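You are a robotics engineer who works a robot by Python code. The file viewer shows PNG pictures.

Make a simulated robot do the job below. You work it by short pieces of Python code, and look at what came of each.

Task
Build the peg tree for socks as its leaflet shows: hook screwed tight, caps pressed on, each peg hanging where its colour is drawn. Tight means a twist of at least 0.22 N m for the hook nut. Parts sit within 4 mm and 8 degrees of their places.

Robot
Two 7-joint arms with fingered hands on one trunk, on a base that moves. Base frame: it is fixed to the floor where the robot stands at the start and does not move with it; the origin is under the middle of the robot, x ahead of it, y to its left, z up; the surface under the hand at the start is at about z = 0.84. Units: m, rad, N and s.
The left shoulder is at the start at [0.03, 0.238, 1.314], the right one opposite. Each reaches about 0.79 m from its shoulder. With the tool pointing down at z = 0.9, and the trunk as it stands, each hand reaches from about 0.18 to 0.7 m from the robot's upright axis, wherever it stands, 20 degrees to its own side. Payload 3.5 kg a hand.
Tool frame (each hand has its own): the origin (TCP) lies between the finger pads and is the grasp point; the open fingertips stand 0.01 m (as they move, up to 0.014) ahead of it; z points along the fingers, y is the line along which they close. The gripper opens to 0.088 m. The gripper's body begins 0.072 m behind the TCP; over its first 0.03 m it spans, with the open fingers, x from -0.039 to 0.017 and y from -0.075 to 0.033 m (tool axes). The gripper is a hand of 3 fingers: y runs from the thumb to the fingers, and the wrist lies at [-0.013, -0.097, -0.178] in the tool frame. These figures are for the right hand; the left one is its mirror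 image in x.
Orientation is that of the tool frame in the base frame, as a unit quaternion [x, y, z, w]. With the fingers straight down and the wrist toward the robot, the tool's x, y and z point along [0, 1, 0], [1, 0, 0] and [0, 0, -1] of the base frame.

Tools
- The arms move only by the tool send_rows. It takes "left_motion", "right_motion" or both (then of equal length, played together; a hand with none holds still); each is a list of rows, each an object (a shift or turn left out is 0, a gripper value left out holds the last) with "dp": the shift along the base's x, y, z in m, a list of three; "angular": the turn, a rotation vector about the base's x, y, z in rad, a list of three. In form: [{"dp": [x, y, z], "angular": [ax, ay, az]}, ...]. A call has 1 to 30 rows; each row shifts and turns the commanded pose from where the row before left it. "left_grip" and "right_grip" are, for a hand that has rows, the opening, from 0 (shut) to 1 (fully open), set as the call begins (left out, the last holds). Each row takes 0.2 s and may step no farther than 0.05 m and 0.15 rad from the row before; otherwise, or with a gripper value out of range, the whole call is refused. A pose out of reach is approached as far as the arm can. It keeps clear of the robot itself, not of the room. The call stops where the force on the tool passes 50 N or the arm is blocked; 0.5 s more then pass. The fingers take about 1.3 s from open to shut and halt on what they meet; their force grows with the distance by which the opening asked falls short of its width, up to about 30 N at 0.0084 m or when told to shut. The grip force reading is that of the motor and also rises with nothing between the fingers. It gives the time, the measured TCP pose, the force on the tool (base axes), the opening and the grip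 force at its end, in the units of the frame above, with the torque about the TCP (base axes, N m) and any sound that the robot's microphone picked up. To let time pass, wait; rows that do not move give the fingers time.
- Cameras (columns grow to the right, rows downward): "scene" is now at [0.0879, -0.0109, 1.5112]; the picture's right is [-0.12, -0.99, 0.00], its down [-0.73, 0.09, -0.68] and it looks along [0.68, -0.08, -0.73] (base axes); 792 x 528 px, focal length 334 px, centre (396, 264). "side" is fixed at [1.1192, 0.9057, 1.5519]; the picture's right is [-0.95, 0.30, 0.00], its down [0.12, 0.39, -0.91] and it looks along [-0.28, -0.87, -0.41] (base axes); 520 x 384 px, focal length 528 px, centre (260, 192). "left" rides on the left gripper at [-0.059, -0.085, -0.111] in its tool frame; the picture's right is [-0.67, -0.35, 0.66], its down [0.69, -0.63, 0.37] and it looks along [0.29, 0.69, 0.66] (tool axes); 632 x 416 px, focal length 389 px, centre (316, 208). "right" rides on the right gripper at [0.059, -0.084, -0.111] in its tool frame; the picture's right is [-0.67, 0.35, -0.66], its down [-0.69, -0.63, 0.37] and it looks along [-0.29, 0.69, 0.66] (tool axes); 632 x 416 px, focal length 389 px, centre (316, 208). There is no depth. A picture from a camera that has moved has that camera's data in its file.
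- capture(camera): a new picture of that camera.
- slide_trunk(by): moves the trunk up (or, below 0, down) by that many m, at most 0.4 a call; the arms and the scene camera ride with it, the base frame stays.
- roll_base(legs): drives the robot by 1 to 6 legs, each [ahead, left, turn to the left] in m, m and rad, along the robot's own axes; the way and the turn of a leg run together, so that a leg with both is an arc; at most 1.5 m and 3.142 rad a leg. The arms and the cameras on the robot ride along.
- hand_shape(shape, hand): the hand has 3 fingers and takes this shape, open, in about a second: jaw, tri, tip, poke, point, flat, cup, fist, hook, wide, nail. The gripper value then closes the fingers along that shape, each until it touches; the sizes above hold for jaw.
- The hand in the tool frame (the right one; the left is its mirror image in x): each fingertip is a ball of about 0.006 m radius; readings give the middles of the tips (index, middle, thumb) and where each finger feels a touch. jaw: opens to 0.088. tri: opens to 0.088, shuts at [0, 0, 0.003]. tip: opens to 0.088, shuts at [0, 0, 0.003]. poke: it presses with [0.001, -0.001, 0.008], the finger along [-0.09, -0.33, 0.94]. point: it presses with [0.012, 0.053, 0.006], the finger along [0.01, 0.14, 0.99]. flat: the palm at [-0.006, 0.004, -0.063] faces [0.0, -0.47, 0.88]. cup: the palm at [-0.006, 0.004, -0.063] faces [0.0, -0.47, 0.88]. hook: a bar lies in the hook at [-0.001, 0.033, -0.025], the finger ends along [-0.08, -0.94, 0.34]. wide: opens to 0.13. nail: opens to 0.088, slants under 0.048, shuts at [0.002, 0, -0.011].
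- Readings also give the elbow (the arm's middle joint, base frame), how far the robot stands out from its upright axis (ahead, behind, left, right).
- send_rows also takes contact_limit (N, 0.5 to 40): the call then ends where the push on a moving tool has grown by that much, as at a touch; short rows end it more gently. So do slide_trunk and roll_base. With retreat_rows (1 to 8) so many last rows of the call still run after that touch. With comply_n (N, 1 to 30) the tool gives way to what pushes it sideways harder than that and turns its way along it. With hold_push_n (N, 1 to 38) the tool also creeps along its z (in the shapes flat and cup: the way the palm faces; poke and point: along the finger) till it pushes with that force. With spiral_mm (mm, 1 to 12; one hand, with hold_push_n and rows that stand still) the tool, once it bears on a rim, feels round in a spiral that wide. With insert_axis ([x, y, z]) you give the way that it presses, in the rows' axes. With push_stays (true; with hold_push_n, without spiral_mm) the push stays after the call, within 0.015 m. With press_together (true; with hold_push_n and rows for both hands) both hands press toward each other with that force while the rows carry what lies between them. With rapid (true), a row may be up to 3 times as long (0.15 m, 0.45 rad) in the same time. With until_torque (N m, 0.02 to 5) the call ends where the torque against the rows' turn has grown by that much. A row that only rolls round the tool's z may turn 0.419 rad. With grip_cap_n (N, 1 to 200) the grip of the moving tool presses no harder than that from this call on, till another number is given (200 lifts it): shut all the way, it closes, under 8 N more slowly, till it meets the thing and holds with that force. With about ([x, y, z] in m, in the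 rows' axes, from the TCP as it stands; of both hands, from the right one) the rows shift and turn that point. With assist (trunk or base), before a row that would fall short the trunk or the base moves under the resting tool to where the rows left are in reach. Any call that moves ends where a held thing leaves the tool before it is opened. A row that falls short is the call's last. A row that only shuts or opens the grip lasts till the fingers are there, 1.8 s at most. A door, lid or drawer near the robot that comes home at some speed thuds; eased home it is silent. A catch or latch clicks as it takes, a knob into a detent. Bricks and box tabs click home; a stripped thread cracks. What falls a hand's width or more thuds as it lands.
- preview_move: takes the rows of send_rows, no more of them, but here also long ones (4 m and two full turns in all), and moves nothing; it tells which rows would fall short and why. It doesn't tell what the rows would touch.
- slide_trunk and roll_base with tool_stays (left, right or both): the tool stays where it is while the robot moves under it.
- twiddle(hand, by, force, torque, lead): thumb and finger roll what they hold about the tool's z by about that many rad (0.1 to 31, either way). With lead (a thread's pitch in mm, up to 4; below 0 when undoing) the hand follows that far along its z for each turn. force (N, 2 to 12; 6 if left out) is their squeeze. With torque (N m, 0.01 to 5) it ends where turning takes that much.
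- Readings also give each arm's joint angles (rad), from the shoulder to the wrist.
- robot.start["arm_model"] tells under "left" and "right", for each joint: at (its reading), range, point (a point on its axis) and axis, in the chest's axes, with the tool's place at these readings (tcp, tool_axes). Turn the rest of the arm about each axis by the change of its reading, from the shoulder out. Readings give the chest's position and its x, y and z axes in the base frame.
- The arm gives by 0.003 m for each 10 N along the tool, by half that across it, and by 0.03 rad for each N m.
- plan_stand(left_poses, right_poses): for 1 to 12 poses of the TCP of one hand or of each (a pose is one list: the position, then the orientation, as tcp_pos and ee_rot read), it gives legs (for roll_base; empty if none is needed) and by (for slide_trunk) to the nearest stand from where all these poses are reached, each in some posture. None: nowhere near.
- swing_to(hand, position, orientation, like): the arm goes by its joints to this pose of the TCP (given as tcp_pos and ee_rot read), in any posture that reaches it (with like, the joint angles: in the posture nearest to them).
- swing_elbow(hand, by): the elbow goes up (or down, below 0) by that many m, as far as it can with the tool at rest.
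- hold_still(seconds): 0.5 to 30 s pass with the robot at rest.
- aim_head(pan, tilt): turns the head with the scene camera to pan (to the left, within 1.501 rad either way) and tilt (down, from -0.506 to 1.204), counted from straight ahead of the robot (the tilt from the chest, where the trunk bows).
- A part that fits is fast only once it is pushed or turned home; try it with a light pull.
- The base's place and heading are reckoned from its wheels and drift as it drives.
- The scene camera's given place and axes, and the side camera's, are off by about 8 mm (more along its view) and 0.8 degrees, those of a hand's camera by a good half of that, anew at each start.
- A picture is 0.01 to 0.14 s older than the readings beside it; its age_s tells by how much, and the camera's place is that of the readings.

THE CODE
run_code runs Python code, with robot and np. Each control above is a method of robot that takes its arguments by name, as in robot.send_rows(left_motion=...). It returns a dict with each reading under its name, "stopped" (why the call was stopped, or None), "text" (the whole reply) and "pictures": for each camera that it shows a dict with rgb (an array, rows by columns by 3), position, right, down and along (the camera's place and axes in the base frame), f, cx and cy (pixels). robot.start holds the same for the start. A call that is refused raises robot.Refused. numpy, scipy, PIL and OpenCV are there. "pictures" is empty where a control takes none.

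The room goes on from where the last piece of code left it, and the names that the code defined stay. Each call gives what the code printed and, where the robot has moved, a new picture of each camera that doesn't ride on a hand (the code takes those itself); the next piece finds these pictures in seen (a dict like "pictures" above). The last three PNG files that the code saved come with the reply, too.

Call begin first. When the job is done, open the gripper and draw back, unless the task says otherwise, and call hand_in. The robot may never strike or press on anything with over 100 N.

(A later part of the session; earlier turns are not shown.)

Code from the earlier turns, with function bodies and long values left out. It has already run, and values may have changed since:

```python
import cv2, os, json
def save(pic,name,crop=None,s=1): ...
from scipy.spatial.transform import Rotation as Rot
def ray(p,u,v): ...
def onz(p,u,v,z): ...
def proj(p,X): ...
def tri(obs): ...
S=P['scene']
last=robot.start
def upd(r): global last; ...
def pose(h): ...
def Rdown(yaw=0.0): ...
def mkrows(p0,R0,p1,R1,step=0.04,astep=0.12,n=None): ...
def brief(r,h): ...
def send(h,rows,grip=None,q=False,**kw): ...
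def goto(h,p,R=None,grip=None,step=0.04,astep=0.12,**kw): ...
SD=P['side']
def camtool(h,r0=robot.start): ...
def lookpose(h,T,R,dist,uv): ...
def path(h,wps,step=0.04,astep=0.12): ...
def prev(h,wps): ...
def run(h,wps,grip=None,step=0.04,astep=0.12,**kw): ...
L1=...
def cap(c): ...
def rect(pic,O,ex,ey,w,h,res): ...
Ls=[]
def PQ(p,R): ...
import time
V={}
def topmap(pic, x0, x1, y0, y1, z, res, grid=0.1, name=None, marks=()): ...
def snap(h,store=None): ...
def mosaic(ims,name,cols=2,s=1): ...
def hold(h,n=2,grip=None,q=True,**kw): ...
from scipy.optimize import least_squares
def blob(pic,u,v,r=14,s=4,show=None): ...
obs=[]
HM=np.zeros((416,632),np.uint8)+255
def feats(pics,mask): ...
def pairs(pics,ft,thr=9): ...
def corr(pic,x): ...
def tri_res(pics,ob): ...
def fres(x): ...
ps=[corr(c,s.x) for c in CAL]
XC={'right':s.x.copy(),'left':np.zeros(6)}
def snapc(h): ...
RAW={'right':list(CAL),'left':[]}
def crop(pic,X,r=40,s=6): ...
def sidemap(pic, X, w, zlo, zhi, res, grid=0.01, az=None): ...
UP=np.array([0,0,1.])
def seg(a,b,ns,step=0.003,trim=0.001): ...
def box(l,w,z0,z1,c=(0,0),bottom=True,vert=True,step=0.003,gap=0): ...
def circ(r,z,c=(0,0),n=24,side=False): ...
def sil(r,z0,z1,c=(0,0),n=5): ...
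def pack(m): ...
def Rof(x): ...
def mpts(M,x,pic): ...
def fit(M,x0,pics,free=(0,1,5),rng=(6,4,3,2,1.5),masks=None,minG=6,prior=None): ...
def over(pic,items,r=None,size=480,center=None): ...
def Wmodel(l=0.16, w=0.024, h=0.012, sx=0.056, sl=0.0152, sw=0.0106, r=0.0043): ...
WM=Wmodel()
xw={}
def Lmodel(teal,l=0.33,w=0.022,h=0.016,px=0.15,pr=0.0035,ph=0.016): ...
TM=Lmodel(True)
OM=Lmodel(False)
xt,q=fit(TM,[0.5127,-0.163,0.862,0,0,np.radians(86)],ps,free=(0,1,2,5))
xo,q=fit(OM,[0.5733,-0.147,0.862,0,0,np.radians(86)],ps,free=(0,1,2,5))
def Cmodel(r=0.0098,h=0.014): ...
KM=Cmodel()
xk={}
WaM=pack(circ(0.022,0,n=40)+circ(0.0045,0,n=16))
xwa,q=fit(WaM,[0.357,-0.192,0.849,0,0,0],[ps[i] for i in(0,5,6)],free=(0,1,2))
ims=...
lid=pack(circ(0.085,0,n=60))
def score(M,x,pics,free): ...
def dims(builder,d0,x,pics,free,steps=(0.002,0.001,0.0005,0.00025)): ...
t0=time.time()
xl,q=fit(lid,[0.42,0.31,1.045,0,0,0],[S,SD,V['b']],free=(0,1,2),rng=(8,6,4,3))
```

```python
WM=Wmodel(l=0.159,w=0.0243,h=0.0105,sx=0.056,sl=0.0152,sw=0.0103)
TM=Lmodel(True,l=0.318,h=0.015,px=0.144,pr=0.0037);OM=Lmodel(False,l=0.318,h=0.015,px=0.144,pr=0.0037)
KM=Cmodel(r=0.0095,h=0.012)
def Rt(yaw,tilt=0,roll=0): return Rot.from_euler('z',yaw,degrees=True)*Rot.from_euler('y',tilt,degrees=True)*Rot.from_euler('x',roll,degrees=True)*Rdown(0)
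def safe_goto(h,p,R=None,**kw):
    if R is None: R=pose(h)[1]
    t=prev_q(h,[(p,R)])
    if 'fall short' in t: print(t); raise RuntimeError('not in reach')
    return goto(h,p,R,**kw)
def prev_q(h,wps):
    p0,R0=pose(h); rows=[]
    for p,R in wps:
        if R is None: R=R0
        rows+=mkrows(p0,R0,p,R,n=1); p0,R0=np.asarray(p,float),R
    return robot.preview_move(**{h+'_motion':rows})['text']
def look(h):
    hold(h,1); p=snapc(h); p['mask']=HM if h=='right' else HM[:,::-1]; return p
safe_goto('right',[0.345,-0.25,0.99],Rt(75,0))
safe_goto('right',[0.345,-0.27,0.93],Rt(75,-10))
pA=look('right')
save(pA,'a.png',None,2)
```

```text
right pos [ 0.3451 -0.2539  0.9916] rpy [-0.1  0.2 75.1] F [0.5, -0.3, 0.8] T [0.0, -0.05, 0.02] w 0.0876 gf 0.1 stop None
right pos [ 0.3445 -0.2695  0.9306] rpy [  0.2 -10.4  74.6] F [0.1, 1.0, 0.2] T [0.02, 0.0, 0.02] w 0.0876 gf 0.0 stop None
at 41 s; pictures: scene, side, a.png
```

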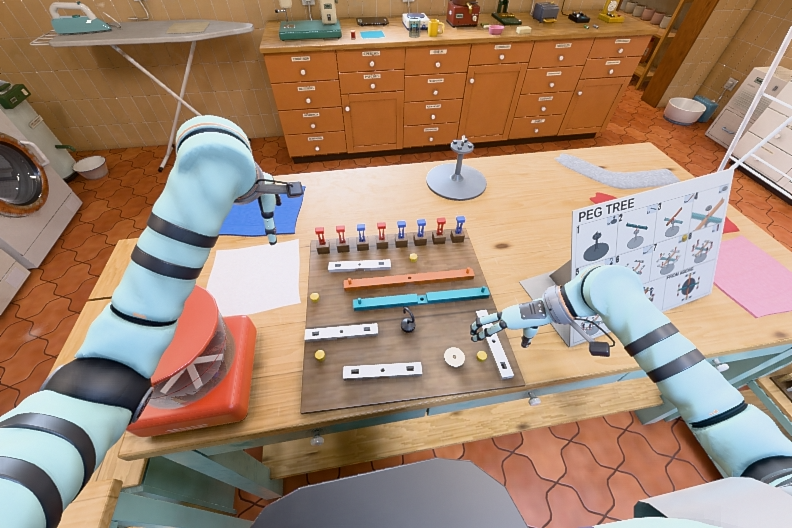

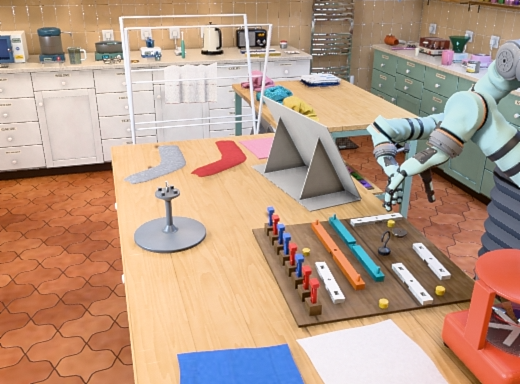

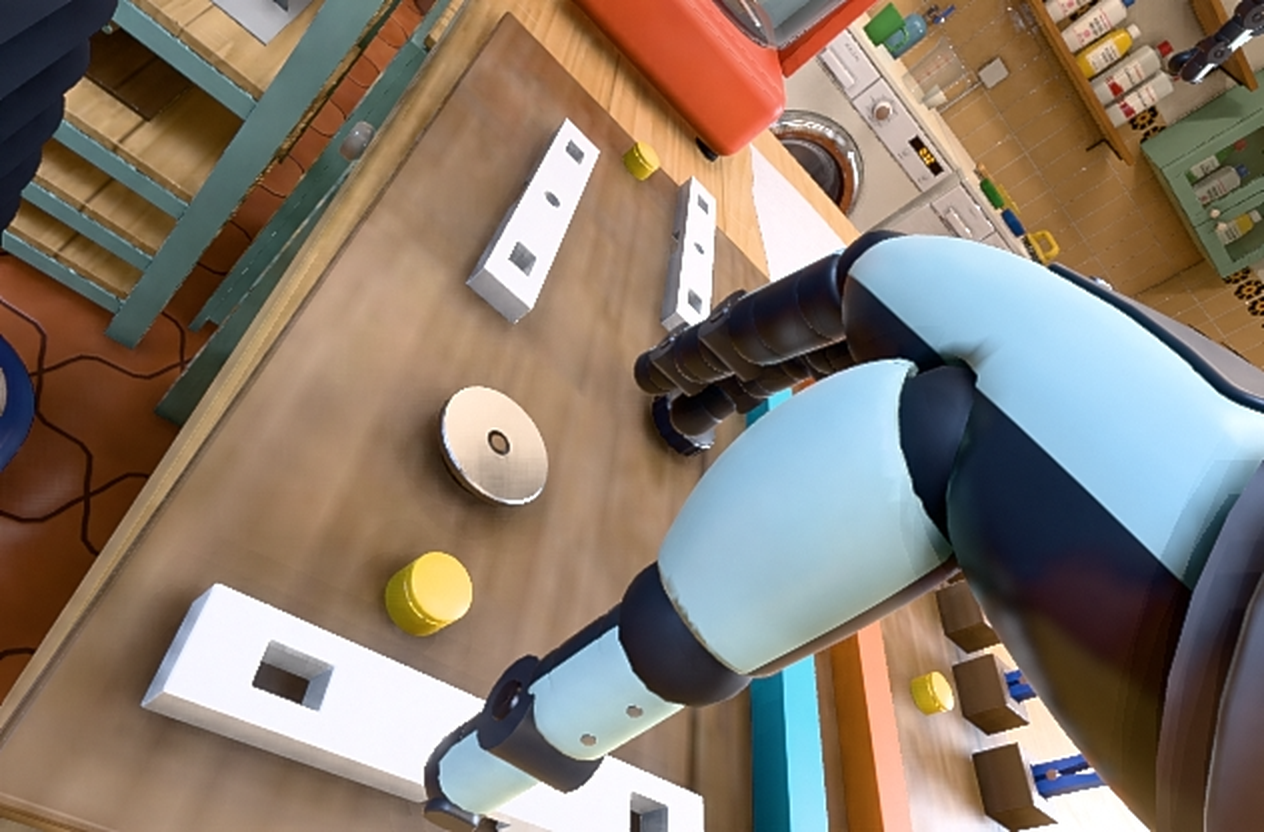

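```python
print(tri([(ps[0],54.5,341.3),(ps[5],70.3,252.6),(pA,249.3,221.3)]))
Wa=lambda r,rh: pack(circ(r,0,n=40)+circ(rh,0,n=16))
d,xwa,sc=dims(Wa,dict(r=0.02,rh=0.0042),[0.358,-0.1927,0.862,0,0,0],[ps[0],ps[5],pA],(0,1,2),steps=(0.001,0.0004));print(d,xwa)
WaM=Wa(**d)
xk['K4'],q=fit(KM,[0.3505,-0.25,0.8595,0,0,0],[ps[0],ps[5],ps[6],pA],free=(0,1,2),rng=(3,2));print(xk['K4'],q)
xk['K1'],q=fit(KM,xk['K1'],[ps[4],pA],free=(0,1),rng=(3,2));print(xk['K1'],q)
x,q=fit(WM,xw['W1'],[ps[4],ps[5],pA],free=(0,1,2,5));print(x,q); xw['W1']=x
x,q=fit(WM,xw['W2'],[ps[4],ps[5],pA],free=(0,1,2,5));print(x,q); xw['W2']=x
x,q=fit(WM,xw['W4'],[ps[0],ps[5],ps[6],pA],free=(0,1,2,5));print(x,q); xw['W4']=x
NM=pack(circ(0.0165,0,n=40))
xn,q=fit(NM,[0.4485,-0.117,0.86,0,0,0],[ps[i] for i in(0,3,4,5,6)],free=(0,1,2),rng=(3,2));print(xn,q)
mosaic([over(pA,[(WaM,xwa)],r=40),over(ps[4],[(NM,xn)],r=55),over(ps[6],[(NM,xn)],r=55),sidemap(ps[4],xn[:3],0.08,0.83,0.93,0.0002,az=np.pi/2),sidemap(SD,xwa[:3],0.1,0.82,0.92,0.0002),sidemap(ps[0],xn[:3],0.08,0.83,0.93,0.0002,az=0)],'a.png',3)
```

```text
(array([ 0.3583, -0.1923,  0.8572]), [array([-3.4,  2.3]), array([0.9, 0.2]), array([1.6, 1. ])])
{'r': 0.02, 'rh': 0.0038} [ 0.3583 -0.1925  0.863   0.      0.      0.    ]
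[ 0.3502 -0.249   0.8574  0.      0.      0.    ] (133, 0.55)
[0.4149 0.078  0.859  0.     0.     0.    ] (100, 0.23)
[ 0.3577 -0.041   0.8555  0.      0.      1.4434] (537, 0.25)
[0.4608 0.0323 0.8562 0.     0.     1.4809] (508, 0.25)
[ 0.377  -0.2854  0.8577  0.      0.     -0.0116] (389, 0.47)
[ 0.4494 -0.1157  0.8591  0.      0.      0.    ] (153, 0.62)
at 41 s; pictures: a.png
```

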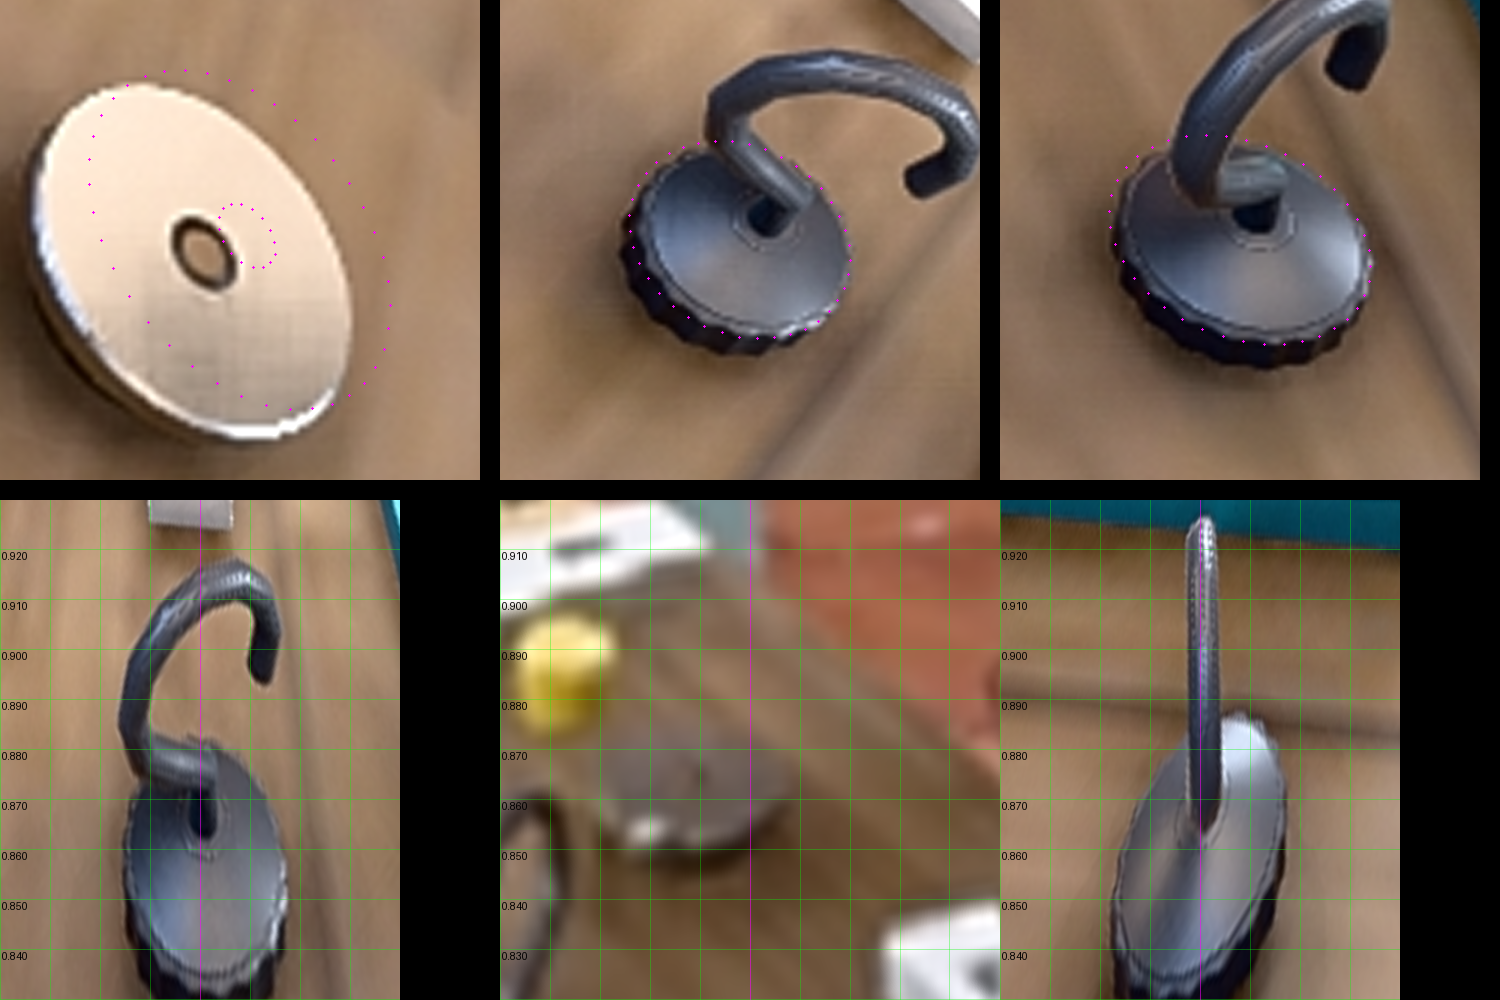

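```python
ALL=RAW['right']+[L1]+Ls
ft=feats(ALL,HM)
n0=len(RAW['right'])
pc=[corr(c,XC['right']) for c in ALL]
prs=pairs(pc[:n0],ft[:n0],thr=4); prs2=[[(i+n0,u,v) for i,u,v in o] for o in pairs(pc[n0:],ft[n0:],thr=4)]
print(len(prs),len(prs2))
rs=np.random.RandomState(0); prs2=[prs2[i] for i in rs.choice(len(prs2),min(600,len(prs2)),replace=False)]
extra=[]
for o in obs[:2]+[[(0,54.5,341.3),(5,70.3,252.6),(7,249.3,221.3)]]:
    for a in range(len(o)):
        for b in range(a+1,len(o)): extra.append([o[a],o[b]])
def ba(ALL,PR,x0,free,wts=None,perview=None,f_scale=0.5):
    I=np.array([[o[0][0],o[1][0]] for o in PR]);UV=np.array([[o[0][1:],o[1][1:]] for o in PR])
    n=len(ALL)
    def res(y):
        x=np.array(x0,float);x[free]=y[:len(free)];pv=y[len(free):].reshape(-1,6) if perview else np.zeros((n,6))
        cs=[corr(c,x[:6]+pv[k]) for k,c in enumerate(ALL)]
        O=np.array([c['position'] for c in cs]);A=np.array([[c['right'],c['down'],c['along']] for c in cs])
        q=(UV-[316+x[8],208+x[9]])/(389*(1+x[6]));q=q*(1+x[7]*(q**2).sum(-1,keepdims=True))
        d=np.einsum('nki,nkij->nkj',np.concatenate([q,np.ones((len(q),2,1))],-1),A[I]);d/=np.linalg.norm(d,axis=-1,keepdims=True)
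        b=O[I[:,1]]-O[I[:,0]];b/=np.linalg.norm(b,axis=1,keepdims=True)
        n0_=np.cross(b,d[:,0]);n1_=np.cross(b,d[:,1])
        e=(n0_*d[:,1]).sum(1)/np.sqrt((n0_**2).sum(1)+(n1_**2).sum(1))*389
        return np.r_[e,(pv/np.array([perview[0]]*3+[perview[1]]*3)).ravel()*0.3] if perview else e
    y0=np.r_[np.array(x0)[free],np.zeros(6*n if perview else 0)]
    so=least_squares(res,y0,loss='cauchy',f_scale=f_scale,x_scale='jac')
    x=np.array(x0,float);x[free]=so.x[:len(free)]
    sd=np.sqrt(np.diag(np.linalg.pinv(so.jac.T@so.jac)))[:len(free)]*0.3
    return x,sd,so
PR=prs+prs2+extra*3
for free in ([0,1,2,3,4,5],[0,1,2,3,4,5,6],[0,1,2,3,4,5,7],[0,1,2,3,4,5,6,7],list(range(10))):
    x,sd,so=ba(ALL,PR,np.r_[XC['right'],0,0,0,0],free);print(x,round(so.cost,1),np.median(np.abs(so.fun)).round(3))
x,sd,so=ba(ALL,PR,np.r_[XC['right'],0,0,0,0],[0,1,2,3,4,5,6,7],perview=(0.0005,0.001));print(x,sd,so.cost,np.median(np.abs(so.fun)));print(so.x[8:].reshape(-1,6)*1000)
```

```text
539 817
[ 0.      0.0036 -0.0031 -0.0059  0.0014 -0.0095  0.      0.      0.      0.    ] 139.0 0.433
[ 0.0001  0.0031 -0.0061 -0.0062  0.0016 -0.0105  0.0089  0.      0.      0.    ] 136.2 0.428
[-0.0002  0.0036 -0.0033 -0.0064  0.002  -0.0093  0.     -0.0044  0.      0.    ] 138.3 0.436
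[-0.0001  0.0032 -0.0059 -0.0063  0.0018 -0.0104  0.0084 -0.0013  0.      0.    ] 136.2 0.434
[-0.0001  0.0003 -0.001   0.0043 -0.0135 -0.0104 -0.0049 -0.0011 -7.0579 -7.6101] 121.6 0.367
[ 0.0011  0.0042 -0.0039 -0.0069 -0.0003 -0.006   0.004   0.0001  0.      0.    ] [0.0013 0.0008 0.0012 0.0021 0.0019 0.0019 0.0019 0.0016] 65.60739036558618 0.12044898427776699
[[ 0.1011  0.2962 -1.8224 -0.6084  0.5542 -0.5447]
 [ 0.2812 -0.6213  0.5792 -1.3078 -1.229   0.6915]
 [-0.0623 -0.3438  1.0737  0.3667  0.665  -0.3917]
 [-0.4114  0.0605 -0.4072  0.3696  1.55   -1.3043]
 [-0.3515 -0.5957  0.0839 -0.1093 -0.385   0.2969]
 [ 0.0344  0.0838 -0.1445  0.1113 -0.0037  0.079 ]
 [ 0.1003  0.2216 -0.0964  2.5215 -0.3736  0.3547]
 [ 0.0723  0.1252  0.3739  0.1574 -0.1766  0.1406]
 [ 0.772   0.4327  0.3226  0.3613  0.8217 -0.6735]
 [ 0.0014  0.4646 -0.977  -1.6678  0.3024 -0.5404]
 [ 1.8029 -1.1449  0.9186 -1.2133 -0.5673  0.885 ]
 [-0.3509  0.5792 -0.1871  1.0159 -0.2335  0.1129]
 [-0.3576 -0.4254 -0.7572  0.267  -0.4563  0.5584]]
at 41 s; pictures: none, as the robot has not moved
```

```python
r=robot.capture(camera='right');print(r.keys())
ref=r['pictures']['right']
def shift(a,b,box_=(200,170,290,270)):
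    g=lambda p:cv2.cvtColor(p['rgb'],cv2.COLOR_RGB2GRAY)[box_[1]:box_[3],box_[0]:box_[2]].astype(np.float32)
    w=np.eye(2,3,dtype=np.float32);_,w=cv2.findTransformECC(g(a),g(b),w,cv2.MOTION_TRANSLATION,(3,100,1e-5));return w[:,2]
Xw=np.array([0.3583,-0.1923,0.858])
for k in range(8):
    if k<5:
        d=np.array([[0,0,0.02],[0.01,0,0.01],[0,0.01,0.01],[0,-0.01,0.01],[-0.01,0,0.01]][k])
        send('right',[{'dp':d.tolist()}],q=True); r=send('right',[{'dp':(-d).tolist()}],q=True)
    else: r=hold('right',2)
    p=cap('right')
    print(np.array(r['right_tcp_pos']),r['right_ee_rot'],p['position'],'img',shift(ref,p),'pred',proj(p,Xw)-proj(ref,Xw),r['clock'])
```

```text
dict_keys(['stopped', 'text', 'taken', 'pictures'])
[ 0.3439 -0.2692  0.9299] [0.133, 0.987, 0.089, 0.012] [ 0.2598 -0.3523  1.0248] img [ 0.3004 -0.8231] pred [-0.9528  0.7379] 41.9
[ 0.3437 -0.2694  0.9296] [0.133, 0.987, 0.088, 0.012] [ 0.2585 -0.353   1.0257] img [ 1.5575 -0.0047] pred [0.327 1.258] 43.2
[ 0.3434 -0.2689  0.9295] [0.132, 0.987, 0.088, 0.01] [ 0.2587 -0.3532  1.0254] img [1.7696 0.0387] pred [0.6238 1.285 ] 44.4
[ 0.3447 -0.2695  0.9296] [0.132, 0.987, 0.088, 0.01] [ 0.2613 -0.352   1.0241] img [-0.4773  0.5277] pred [-1.7992 -0.3832] 45.6
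[ 0.3448 -0.2699  0.93  ] [0.132, 0.987, 0.088, 0.01] [ 0.2611 -0.3527  1.0239] img [ 0.0878 -0.0438] pred [-0.6215 -0.7757] 46.9
[ 0.3443 -0.27    0.9303] [0.132, 0.987, 0.088, 0.01] [ 0.2605 -0.3529  1.0241] img [0.3654 0.1734] pred [-0.553  -0.8079] 47.4
[ 0.3443 -0.27    0.9303] [0.132, 0.987, 0.088, 0.01] [ 0.2606 -0.3528  1.0241] img [0.1357 0.2002] pred [-0.7483 -0.7643] 47.9
[ 0.3444 -0.27    0.9303] [0.132, 0.987, 0.088, 0.01] [ 0.2607 -0.3528  1.0241] img [0.0835 0.0636] pred [-0.8822 -0.8303] 48.4
at 48 s; pictures: scene, side
```

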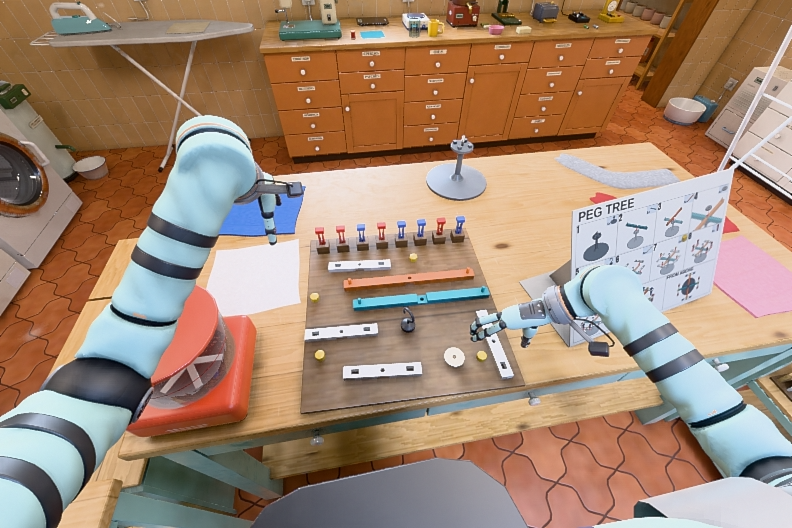

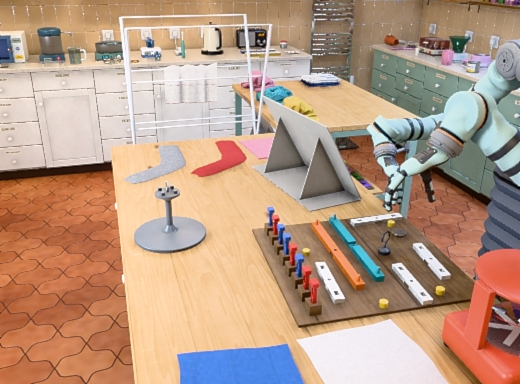

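```python
XC['right']=np.array([0.0011,0.0042,-0.0039,-0.0069,-0.0003,-0.006,0.004])
H='right'
run(H,[([0.35,-0.2,0.99],Rt(50)),([0.358,-0.041,0.96],Rt(-7.3))])
for g in (0.7,0.5,0.35,0.25,0.1,0.5):
    r=hold(H,2,g); print(g,r[H+'_grip_width'],r[H+'_fingertips'],r[H+'_gripper_force'])
print(r['right_elbow'],r['right_joint angles'])
pB=look(H); x,q=fit(WM,xw['W1'],[pB],free=(0,1,5));print(x,q)
mosaic([pB,over(pB,[(WM,x)],size=416)],'a.png',2,1.4)
```

```text
right pos [ 0.357  -0.0373  0.9595] rpy [-0.3  0.1 -7.2] F [0.6, -0.3, -0.1] T [0.02, -0.01, 0.04] w 0.0876 gf 0.0 stop None
0.7 0.0642 [[0.0033, 0.0369, 0.0042], [-0.0088, 0.0371, 0.0026], [-0.0001, -0.0369, 0.0038]] 0.1
0.5 0.0427 [[0.0054, 0.0272, 0.0044], [-0.0094, 0.0275, 0.0031], [-0.0003, -0.0283, 0.003]] 0.0
0.35 0.0309 [[0.005, 0.0208, 0.003], [-0.0091, 0.0209, 0.0022], [-0.0002, -0.0216, 0.0031]] 0.0
0.25 0.0205 [[0.0051, 0.0158, 0.0035], [-0.0088, 0.0171, 0.0026], [0.0, -0.0157, 0.0013]] 0.1
0.1 0.0101 [[0.0054, 0.0102, 0.0027], [-0.0094, 0.0096, 0.0029], [0.0003, -0.0097, 0.0017]] 0.0
0.5 0.0427 [[0.005, 0.0284, 0.0036], [-0.0089, 0.0274, 0.0029], [0.0, -0.0283, 0.0022]] 0.1
[0.0884, -0.2338, 1.014] [0.192, 0.058, -0.74, 2.04, 0.374, -2.121, 1.543]
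[ 0.3586 -0.0433  0.8555  0.      0.      1.4407] (130, 0.25)
at 60 s; pictures: scene, side, a.png
```

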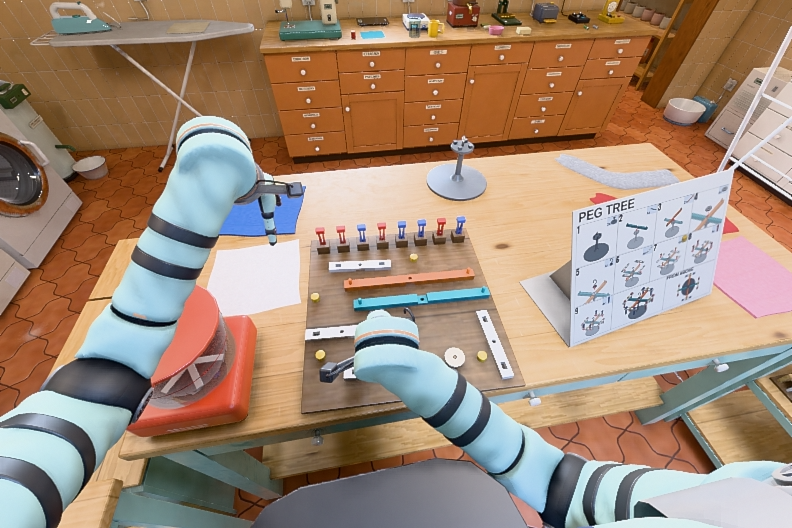

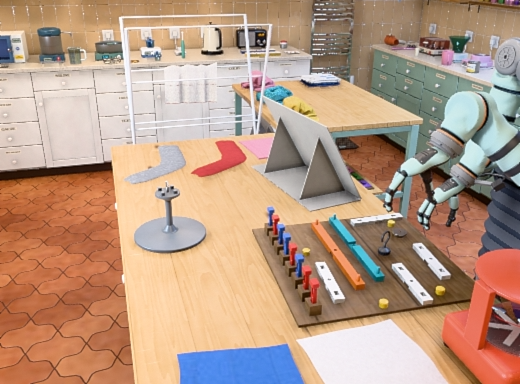

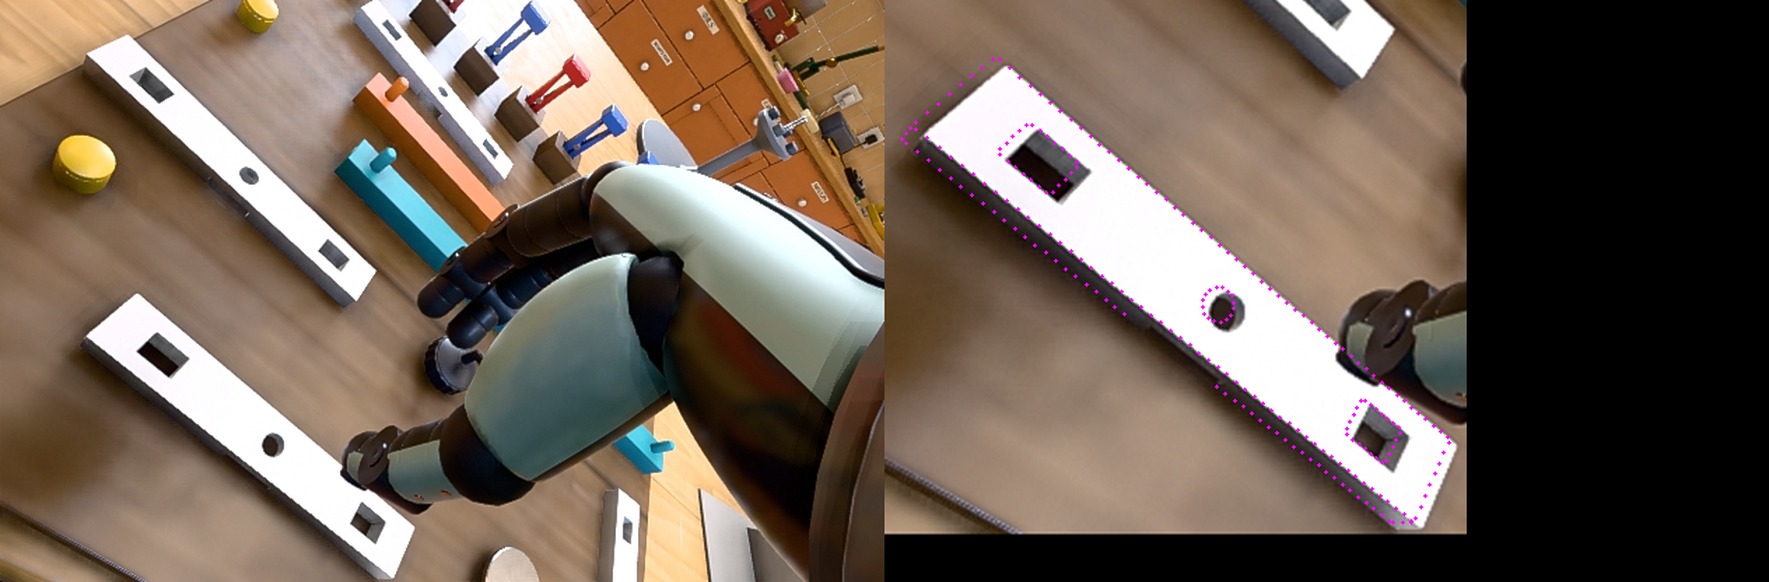

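```python
def recal():
    out=[]
    for c in RAW['right']:
        p=corr(c,XC['right']);p['mask']=HM;out.append(p)
    return out
ps=recal()
for k,vs in dict(W1=(4,5,7,8),W2=(4,5,7,8),W3=(1,2,3,5,8),W4=(0,5,6,7)).items():
    x0=xw[k].copy();x0[2]=0.857
    for i in vs:
        x,q=fit(WM,x0,[ps[i]],free=(0,1,5),rng=(12,9,6,4,2,1.5));print(k,i,x[[0,1,2]],np.degrees(x[5]).round(1),q)
for i in range(9):
    x,q=fit(TM,xt,[ps[i]],free=(0,1,5),rng=(9,6,4,2,1.5));print('T',i,x[[0,1,2]],np.degrees(x[5]).round(1),q)
print(last['robot x, y, heading'],last['chest position'],last['chest axes'])
c=RAW['right'][-1];R=Rot.from_quat(c['q']); print(R.inv().apply(c['position']-c['tcp']),R.inv().apply(c['along']))
```

```text
W1 4 [ 0.3582 -0.0426  0.857 ] 82.3 (165, 0.25)
W1 5 [ 0.3581 -0.0416  0.857 ] 82.4 (127, 0.21)
W1 7 [ 0.358 -0.042  0.857] 82.5 (246, 0.03)
W1 8 [ 0.3576 -0.0462  0.857 ] 82.5 (154, 0.14)
W2 4 [0.4618 0.0313 0.857 ] 84.7 (203, 0.26)
W2 5 [0.4614 0.0314 0.857 ] 84.7 (116, 0.19)
W2 7 [0.4606 0.0287 0.857 ] 84.9 (192, 0.24)
W2 8 [0.4613 0.0284 0.857 ] 84.9 (219, 0.12)
W3 1 [ 0.6446 -0.0311  0.857 ] 82.8 (116, 0.25)
W3 2 [ 0.6444 -0.0312  0.857 ] 82.5 (147, 0.23)
W3 3 [ 0.645  -0.0312  0.857 ] 82.7 (237, 0.25)
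W3 5 [ 0.6444 -0.0332  0.857 ] 82.6 (141, 0.27)
W3 8 [ 0.6443 -0.0346  0.857 ] 82.9 (222, 0.26)
W4 0 [ 0.3771 -0.2866  0.857 ] -0.7 (85, 0.01)
W4 5 [ 0.3759 -0.2864  0.857 ] -0.8 (68, 0.03)
W4 6 [ 0.3759 -0.2868  0.857 ] -0.8 (139, 0.16)
W4 7 [ 0.3772 -0.2857  0.857 ] -0.7 (141, 0.25)
T 0 [ 0.514  -0.1632  0.862 ] 85.9 (231, 0.24)
T 1 [ 0.5127 -0.1635  0.862 ] 85.9 (150, 0.23)
T 2 [ 0.512  -0.1633  0.862 ] 85.9 (63, 0.34)
T 3 [ 0.5134 -0.1629  0.862 ] 85.8 (243, 0.25)
T 4 [ 0.5138 -0.1633  0.862 ] 85.8 (210, 0.01)
T 5 [ 0.5134 -0.1629  0.862 ] 85.9 (199, 0.25)
T 6 [ 0.5132 -0.1638  0.862 ] 85.9 (207, 0.2)
T 7 [ 0.5133 -0.1629  0.862 ] 85.8 (41, 0.24)
T 8 [ 0.513  -0.1641  0.862 ] 86.0 (116, 0.22)
[-0.0006, 0.0011, -0.003] [-0.0228, -0.0002, 1.3077] [[0.9999, 0.0, -0.017], [0.0, 1.0, -0.0003], [0.017, 0.0003, 0.9999]]
[ 0.0587 -0.085  -0.1114] [-0.2844  0.6958  0.6598]
at 60 s; pictures: none, as the robot has not moved
```

```python
def Wfit(x0,p,z=0.857,**k):
    x0=np.array(x0,float);x0[2]=z
    return fit(WM,x0,[p],free=(0,1,5),rng=(12,9,6,4,2,1.5),**k)
for d in ([0,0,0.02],[0,-0.03,0],[0,0.03,0],[0,0.03,0],[0,-0.03,0],[0,0,-0.02],[0,0,-0.03],[0,0,0.03]):
    r=send(H,[{'dp':d}],q=True); p=look(H)
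    print(d,np.array(last[H+'_tcp_pos']),last[H+'_ee_rot'],Wfit(xw['W1'],p)[0][[0,1,5]],Wfit(xw['W2'],p)[0][[0,1,5]],last['robot x, y, heading'])
```

```text
[0, 0, 0.02] [ 0.3564 -0.0382  0.9793] [0.749, 0.662, -0.003, 0.001] [ 0.3577 -0.0453  1.4413] [0.4613 0.0294 1.4821] [-0.0006, 0.0011, -0.003]
[0, -0.03, 0] [ 0.358  -0.0691  0.9803] [0.749, 0.662, -0.003, 0.001] [ 0.3565 -0.0447  1.4386] [0.4604 0.0297 1.4787] [-0.0006, 0.0011, -0.003]
[0, 0.03, 0] [ 0.3583 -0.0395  0.9788] [0.749, 0.662, -0.003, 0.001] [ 0.3577 -0.0457  1.4389] [0.4611 0.0277 1.479 ] [-0.0006, 0.0011, -0.003]
[0, 0.03, 0] [ 0.3587 -0.0099  0.9771] [0.749, 0.662, -0.003, 0.001] [ 0.3563 -0.0454  1.4413] [0.4589 0.0282 1.4823] [-0.0006, 0.0011, -0.003]
[0, -0.03, 0] [ 0.359  -0.0389  0.9784] [0.749, 0.662, -0.003, 0.001] [ 0.3575 -0.0453  1.4403] [0.4611 0.0292 1.4805] [-0.0006, 0.0011, -0.003]
[0, 0, -0.02] [ 0.3587 -0.0391  0.9576] [0.75, 0.661, -0.003, 0.001] [ 0.3579 -0.0452  1.4406] [0.4615 0.0295 1.4805] [-0.0006, 0.0011, -0.003]
[0, 0, -0.03] [ 0.3589 -0.0401  0.9275] [0.749, 0.662, -0.003, 0.001] [ 0.3585 -0.0446  1.4409] [0.4618 0.0303 1.4812] [-0.0006, 0.0011, -0.003]
[0, 0, 0.03] [ 0.3591 -0.0411  0.958 ] [0.75, 0.661, -0.003, 0.001] [ 0.3577 -0.0462  1.4404] [0.4606 0.027  1.4811] [-0.0006, 0.0011, -0.003]
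at 69 s; pictures: scene, side
```

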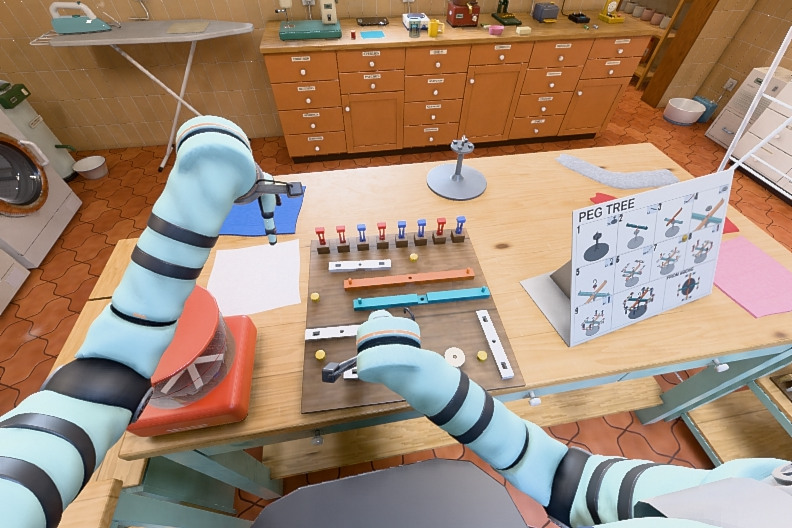

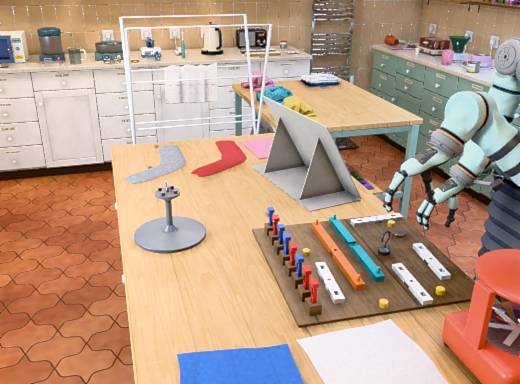

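```python
safe_goto('left',[0.50,0.30,1.20],Rt(0)); print(last['left_elbow'])
views=[([0.38,-0.10,1.00],Rt(-35,0)),([0.42,-0.12,1.00],Rt(-10,20)),([0.40,-0.08,0.98],Rt(0,-20)),([0.44,-0.05,0.98],Rt(20,0,20)),([0.44,-0.12,0.98],Rt(20,0,-20)),([0.46,-0.05,0.97],Rt(60,10)),([0.47,-0.03,0.98],Rt(100,0)),([0.48,-0.10,0.98],Rt(90,-20)),([0.55,-0.08,0.98],Rt(50,15)),([0.56,-0.10,0.97],Rt(0,0)),([0.52,-0.06,1.04],Rt(10,15))]
for pp,R in views:
    t=prev_q(H,[(pp,R)])
    if 'fall short' in t: print(t[:150]); continue
    r=goto(H,pp,R,grip=1.0,q=True); look(H); print(np.array(last[H+'_tcp_pos'])-pp,last['right_elbow'])
ps=recal(); print(len(ps))
mosaic(ps[17:],'a.png',3,0.7)
```

```text
left pos [0.4984 0.3009 1.2037] rpy [0.1 0.1 0. ] F [0.5, -0.7, -0.2] T [0.01, 0.01, 0.0] w 0.0878 gf 0.0 stop None
[0.2361, 0.4044, 1.1643]
[0.0018 0.0005 0.0024] [0.1015, -0.1972, 1.0216]
[-0.0026  0.0003  0.0013] [0.1656, -0.2186, 1.0425]
[ 0.0001  0.0007 -0.0034] [0.1285, -0.3471, 1.0465]
[ 0.0012 -0.0006  0.0007] [0.2031, -0.3832, 1.1131]
[-0.0009 -0.0011  0.0031] [0.2246, -0.3732, 1.129]
[ 0.0002  0.     -0.0023] [0.2683, -0.3465, 1.1638]
[ 0.0001  0.0001 -0.0005] [0.2804, -0.3146, 1.1685]
[-0.001   0.001  -0.0005] [0.2287, -0.3703, 1.1301]
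[ 0.0002 -0.0007  0.0029] [0.3036, -0.3077, 1.2057]
[ 0.0005  0.001  -0.0017] [0.2802, -0.3346, 1.1715]
[-0.0025  0.001   0.0006] [0.3088, -0.3151, 1.2128]
28
at 95 s; pictures: scene, side, a.png
```

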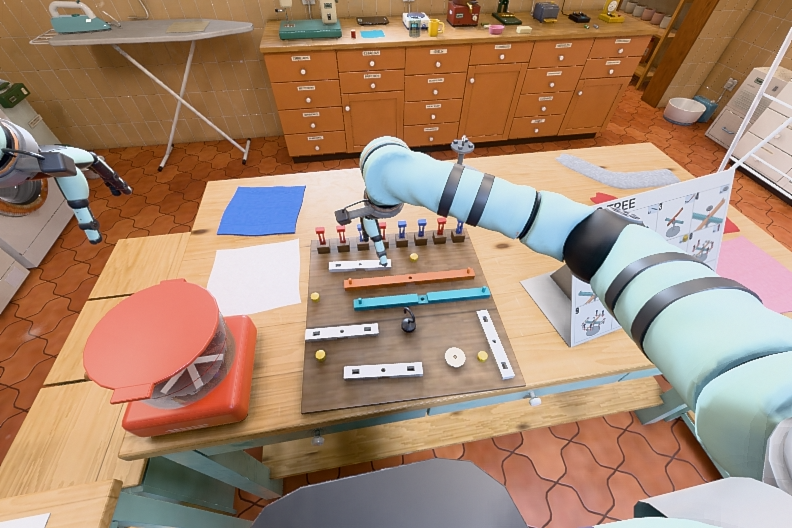

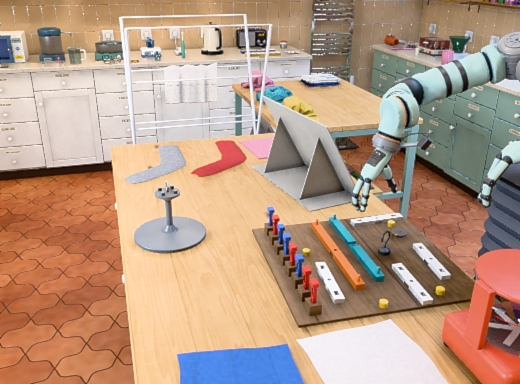

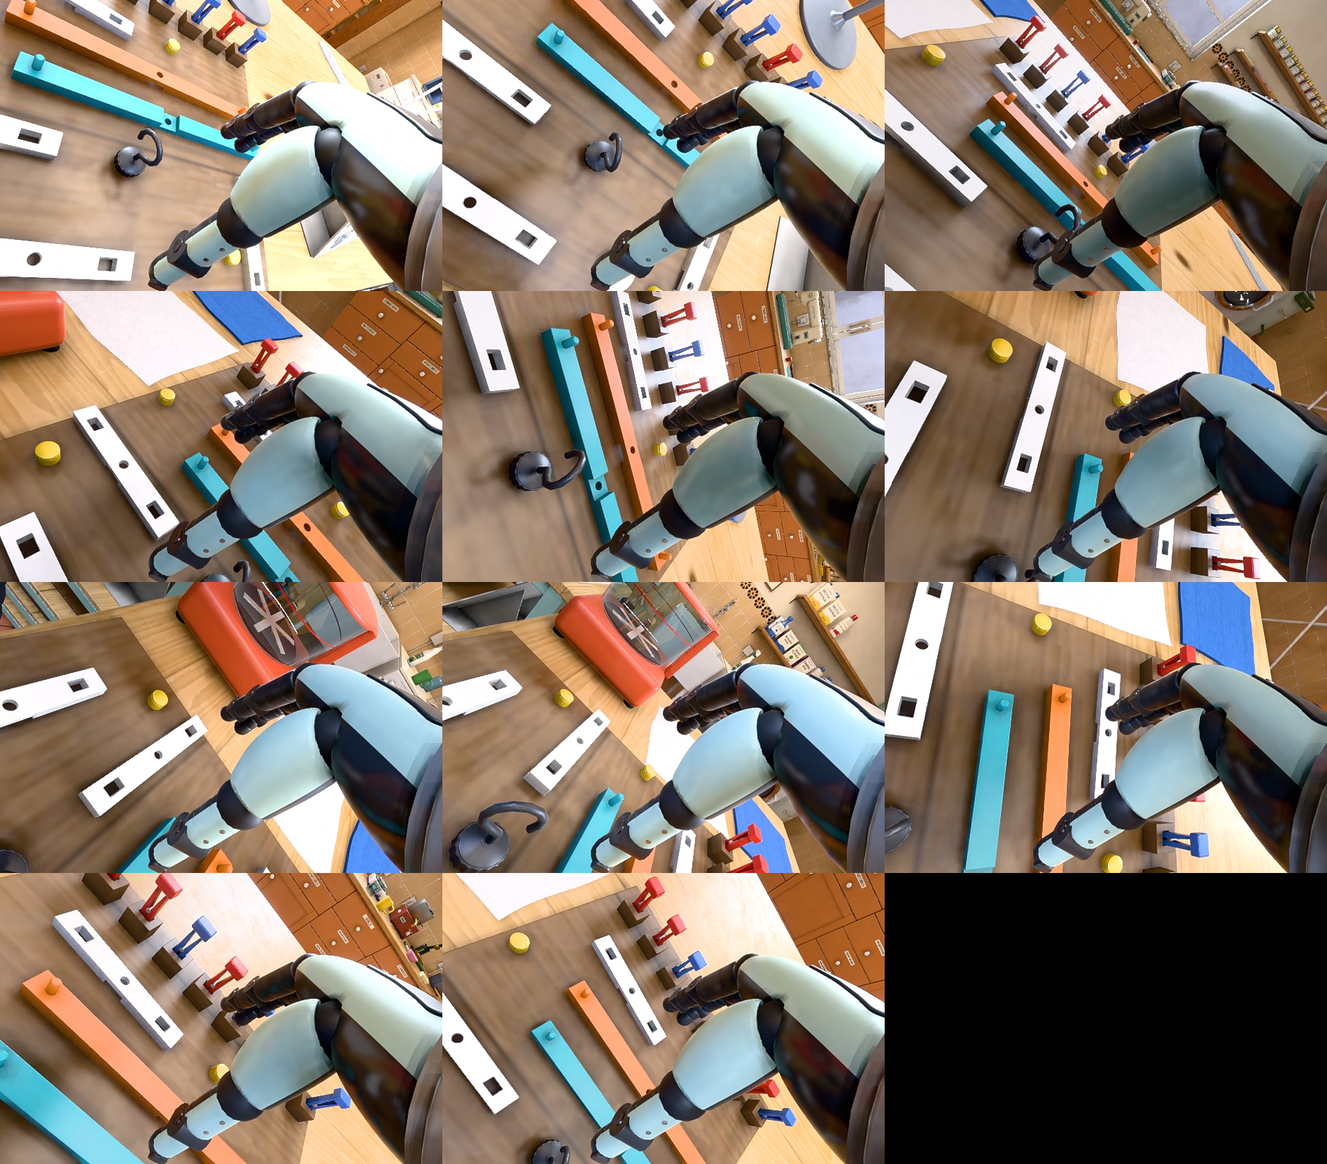

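```python
slotM=pack(box(0.0152,0.0103,0,0,bottom=False,vert=False,step=0.0015)); holeM=pack(circ(0.0044,0,n=20))
def inview(p,X,m=12):
    if (X-p['position'])@p['along']<0.05: return False
    u,v=proj(p,X)
    if not(m<u<632-m and m<v<416-m): return False
    return p['mask'][max(0,int(v)-m):int(v)+m,max(0,int(u)-m):int(u)+m].min()>0
OB=[]
for i,p in enumerate(ps):
    if 9<=i<=15: continue
    objs=[(k,WM,np.r_[xw[k][:2],0.8575,0,0,xw[k][5]],[(slotM,[0.056,0,0]),(slotM,[-0.056,0,0]),(holeM,[0,0,0])]) for k in xw]+[('T',TM,xt,[(holeM,[0,0,-0.0075])]),('O',OM,xo,[(holeM,[0,0,0])])]+[(k,KM,np.r_[xk[k][:2],0.8595,0,0,0],[(KM,[0,0,0])]) for k in xk]
    for k,M,x0,fs in objs:
        if not any(inview(p,x0[:3]+Rof(x0).apply(o)) for _,o in fs): continue
        if np.linalg.norm(x0[:3]-p['position'])>0.42: continue
        x,q=fit(M,x0,[p],free=(0,1),rng=(10,7,4,2.5))
        for j,(m,o) in enumerate(fs):
            X=x[:3]+Rof(x).apply(o)
            if not inview(p,X): continue
            y,q=fit(m,np.r_[X,0,0,x[5]],[p],free=(0,1),rng=(4,2.5,1.5))
            if q[1]<0.45 and np.linalg.norm(y[:2]-X[:2])<0.003: OB.append((i,k+str(j),proj(p,y[:3]),y[:3]))
names=sorted({o[1] for o in OB}); names=[n_ for n_ in names if sum(o[1]==n_ for o in OB)>=3]; OB=[o for o in OB if o[1] in names]
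vi=sorted({o[0] for o in OB}); print(len(OB),names,len(vi))
def jba(OB,names,raws,x0,usef=True):
    vi=sorted({o[0] for o in OB})
    X0=np.array([np.mean([o[3] for o in OB if o[1]==n_],0) for n_ in names])
    ii=np.array([vi.index(o[0]) for o in OB]);jj=np.array([names.index(o[1]) for o in OB]);UV=np.array([o[2] for o in OB])
    A0=Rot.from_matrix(np.array([np.array([raws[i]['right'],raws[i]['down'],raws[i]['along']]).T for i in vi]));O0=np.array([raws[i]['position'] for i in vi])
    def res(y):
        x=y[:7];X=y[7:7+X0.size].reshape(-1,3);pv=y[7+X0.size:].reshape(-1,6)
        A=A0*Rot.from_rotvec(x[3:6]+pv[:,3:]);O=O0+A0.apply(x[:3]+pv[:,:3])
        d=A[ii].inv().apply(X[jj]-O[ii]);e=np.array([316,208])+389*(1+x[6])*d[:,:2]/d[:,2:]-UV
        return np.r_[e.ravel()/0.3,(pv/np.array([0.0007]*3+[0.0015]*3)).ravel(),x[6]/(0.01 if usef else 1e-5),x[:3]/0.005,x[3:6]/0.008]
    y0=np.r_[x0,X0.ravel(),np.zeros(6*len(vi))]
    so=least_squares(res,y0,loss='soft_l1',f_scale=1.5,x_scale='jac')
    sd=np.sqrt(np.diag(np.linalg.pinv(so.jac.T@so.jac)))
    return so.x[:7],sd[:7],dict(zip(names,so.x[7:7+X0.size].reshape(-1,3))),so.x[7+X0.size:].reshape(-1,6),so
for uf in(True,False):
    x,sd,PT,pv,so=jba(OB,names,RAW['right'],XC['right'],uf);print(x,sd,np.median(np.abs(so.fun[:2*len(OB)]))*0.3,pv.std(0)*1000)
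for k in PT: print(k,PT[k])
print(pv*1000)
```

```text
109 ['K10', 'K20', 'K30', 'K40', 'O0', 'T0', 'W10', 'W11', 'W12', 'W20', 'W21', 'W22', 'W30', 'W31', 'W32', 'W40'] 21
[ 0.0013  0.0057 -0.0028  0.0009 -0.0009 -0.0073 -0.0028] [0.0008 0.0006 0.0009 0.0016 0.0015 0.0015 0.0024] 0.04495618713843896 [0.3593 0.3708 0.4878 0.5292 0.5045 0.3239]
[ 0.0013  0.0057 -0.0034  0.001  -0.0011 -0.0071 -0.    ] [0.0008 0.0006 0.0008 0.0016 0.0015 0.0015 0.    ] 0.046794278500726705 [0.364  0.3665 0.5017 0.5269 0.5177 0.3204]
K10 [0.4132 0.0772 0.8609]
K20 [0.5627 0.0834 0.861 ]
K30 [ 0.6435 -0.1723  0.8608]
K40 [ 0.35   -0.2502  0.8603]
O0 [ 0.5733 -0.1466  0.8635]
T0 [ 0.5121 -0.1629  0.8556]
W10 [0.3637 0.0104 0.8597]
W11 [ 0.3499 -0.0986  0.8596]
W12 [ 0.3569 -0.0439  0.8595]
W20 [0.4636 0.0839 0.86  ]
W21 [ 0.4543 -0.0254  0.8599]
W22 [0.459  0.0293 0.8598]
W30 [0.6489 0.0225 0.8597]
W31 [ 0.6354 -0.0864  0.8597]
W32 [ 0.642  -0.032   0.8597]
W40 [ 0.4311 -0.2865  0.8602]
[[-0.0893  0.6351 -0.1158 -0.7593  0.1567 -0.025 ]
 [-0.2505 -0.2347  0.464  -0.2603 -0.1287  0.1409]
 [-0.2773 -0.5823  0.8092  0.5817 -0.1188 -0.1625]
 [-0.0826 -0.0364 -0.3027  0.5633 -0.4158 -0.4959]
 [-0.521  -0.7541  0.3825  0.7151 -0.3922  0.0754]
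 [-0.02    0.3289 -0.1261  0.0377 -0.1477 -0.6072]
 [-0.1607 -0.1944 -0.1084 -0.1305 -0.0447  0.5451]
 [ 0.6481 -0.0261  0.0245  0.0856  0.9269  0.2177]
 [-0.2846 -0.0993 -0.0015  0.5218 -0.9285  0.432 ]
 [ 0.0315 -0.3869 -1.4355  0.5052  0.121   0.0801]
 [-0.0594  0.5629  0.3527 -0.2092 -0.1575 -0.2552]
 [ 0.1992  0.2534  0.4493 -1.1373  0.1207  0.2852]
 [-0.0154  0.2401 -0.7647  0.6262 -0.4372 -0.3733]
 [-0.0905 -0.3189  0.3712 -0.1597  0.3971 -0.3152]
 [-0.2895 -0.2164 -0.3477  0.4877 -0.6509 -0.2865]
 [ 0.5948  0.5377  0.0702 -0.6402  0.5947  0.0967]
 [-0.4206  0.2069 -0.1982 -0.3173 -0.4093  0.1901]
 [ 0.4397  0.3103  0.1475 -0.4205  0.3527 -0.474 ]
 [-0.3507 -0.1494 -0.8066  0.4273 -0.5997  0.0784]
 [ 0.7343 -0.2301  0.4559  0.1723  1.0099  0.2106]
 [ 0.5568  0.2382  0.0292 -0.7578  0.8055  0.4065]]
at 95 s; pictures: none, as the robot has not moved
```

```python
XC['right']=x[:6].copy(); ps=recal()
psr=list(ps)
for k,i in enumerate(vi): psr[i]=dict(corr(RAW['right'][i],XC['right']+pv[k]),mask=HM)
ZB=0.8477
def ang(a,b): return np.arctan2(*(a-b)[[1,0]])
for k in('W1','W2','W3'): xw[k]=np.r_[PT[k+'2'][:2],0.8597,0,0,ang(PT[k+'0'],PT[k+'1'])]
for k in xk: xk[k]=np.r_[PT[k+'0'][:2],0.8607,0,0,0]
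d,x_,sc=dims(Wmodel,dict(l=0.156,w=0.024,h=0.012,sx=0.0548,sl=0.015,sw=0.0102,r=0.0043),xw['W2'],[psr[i] for i in(8,20,22,23,25)],(0,1,5),steps=(0.0005,0.0002));print(d,x_)
WM=Wmodel(**d)
xw['W4'],q=fit(WM,np.r_[0.3763,-0.286,0.8597,0,0,-0.013],[psr[i] for i in(0,5,6,7)]);print(xw['W4'],q)
d,xo,sc=dims(lambda **k:Lmodel(False,**k),dict(l=0.317,w=0.022,h=0.016,px=0.144,pr=0.0037),np.r_[PT['O0'],0,0,xo[5]],[psr[i] for i in(0,3,6,17,18,25,26)],(0,1,5),steps=(0.0005,0.0002));print(d,xo)
TM=Lmodel(True,**d);OM=Lmodel(False,**d)
xt,q=fit(TM,np.r_[PT['T0'][:2],0.8635,0,0,xt[5]],[psr[i] for i in(0,3,6,17,18,25,27)]);print(xt,q)
print(tri([(psr[0],54.5,341.3),(psr[5],70.3,252.6),(psr[7],249.3,221.3)]))
def Pmodel(l=0.022,w=0.014,h=0.009): return pack(box(l,w,-h,0,step=0.002))
X,e=tri([(psr[2],198,48),(psr[3],363,113)]);print(X,e)
mosaic([sidemap(psr[2],X,0.06,0.83,0.93,0.00015,az=0),sidemap(psr[26],X,0.06,0.83,0.93,0.00015,az=0),sidemap(psr[21],[0.449,-0.116,0.86],0.06,0.83,0.93,0.00015,az=np.pi/2),sidemap(psr[24],[0.449,-0.116,0.86],0.06,0.83,0.93,0.00015,az=np.pi/2)],'a.png',4)
```

```text
{'l': 0.1555, 'w': 0.0242, 'h': 0.0108, 'sx': 0.0548, 'sl': 0.0155, 'sw': 0.0104, 'r': 0.0046} [0.459  0.0293 0.8597 0.     0.     1.4853]
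[ 0.3763 -0.2862  0.8597  0.      0.     -0.0066] (410, 0.24)
{'l': 0.3195, 'w': 0.0222, 'h': 0.0152, 'px': 0.145, 'pr': 0.0039} [ 0.5731 -0.1466  0.8635  0.      0.      1.5061]
[ 0.5123 -0.1629  0.8635  0.      0.      1.5033] (1279, 0.24)
(array([ 0.3576, -0.1933,  0.8595]), [array([-0.9,  0.6]), array([0.5, 0.1]), array([0.3, 0.1])])
[ 0.7    -0.1007  0.9273] [array([-0.6,  0.7]), array([ 0.7, -0.3])]
at 95 s; pictures: a.png
```

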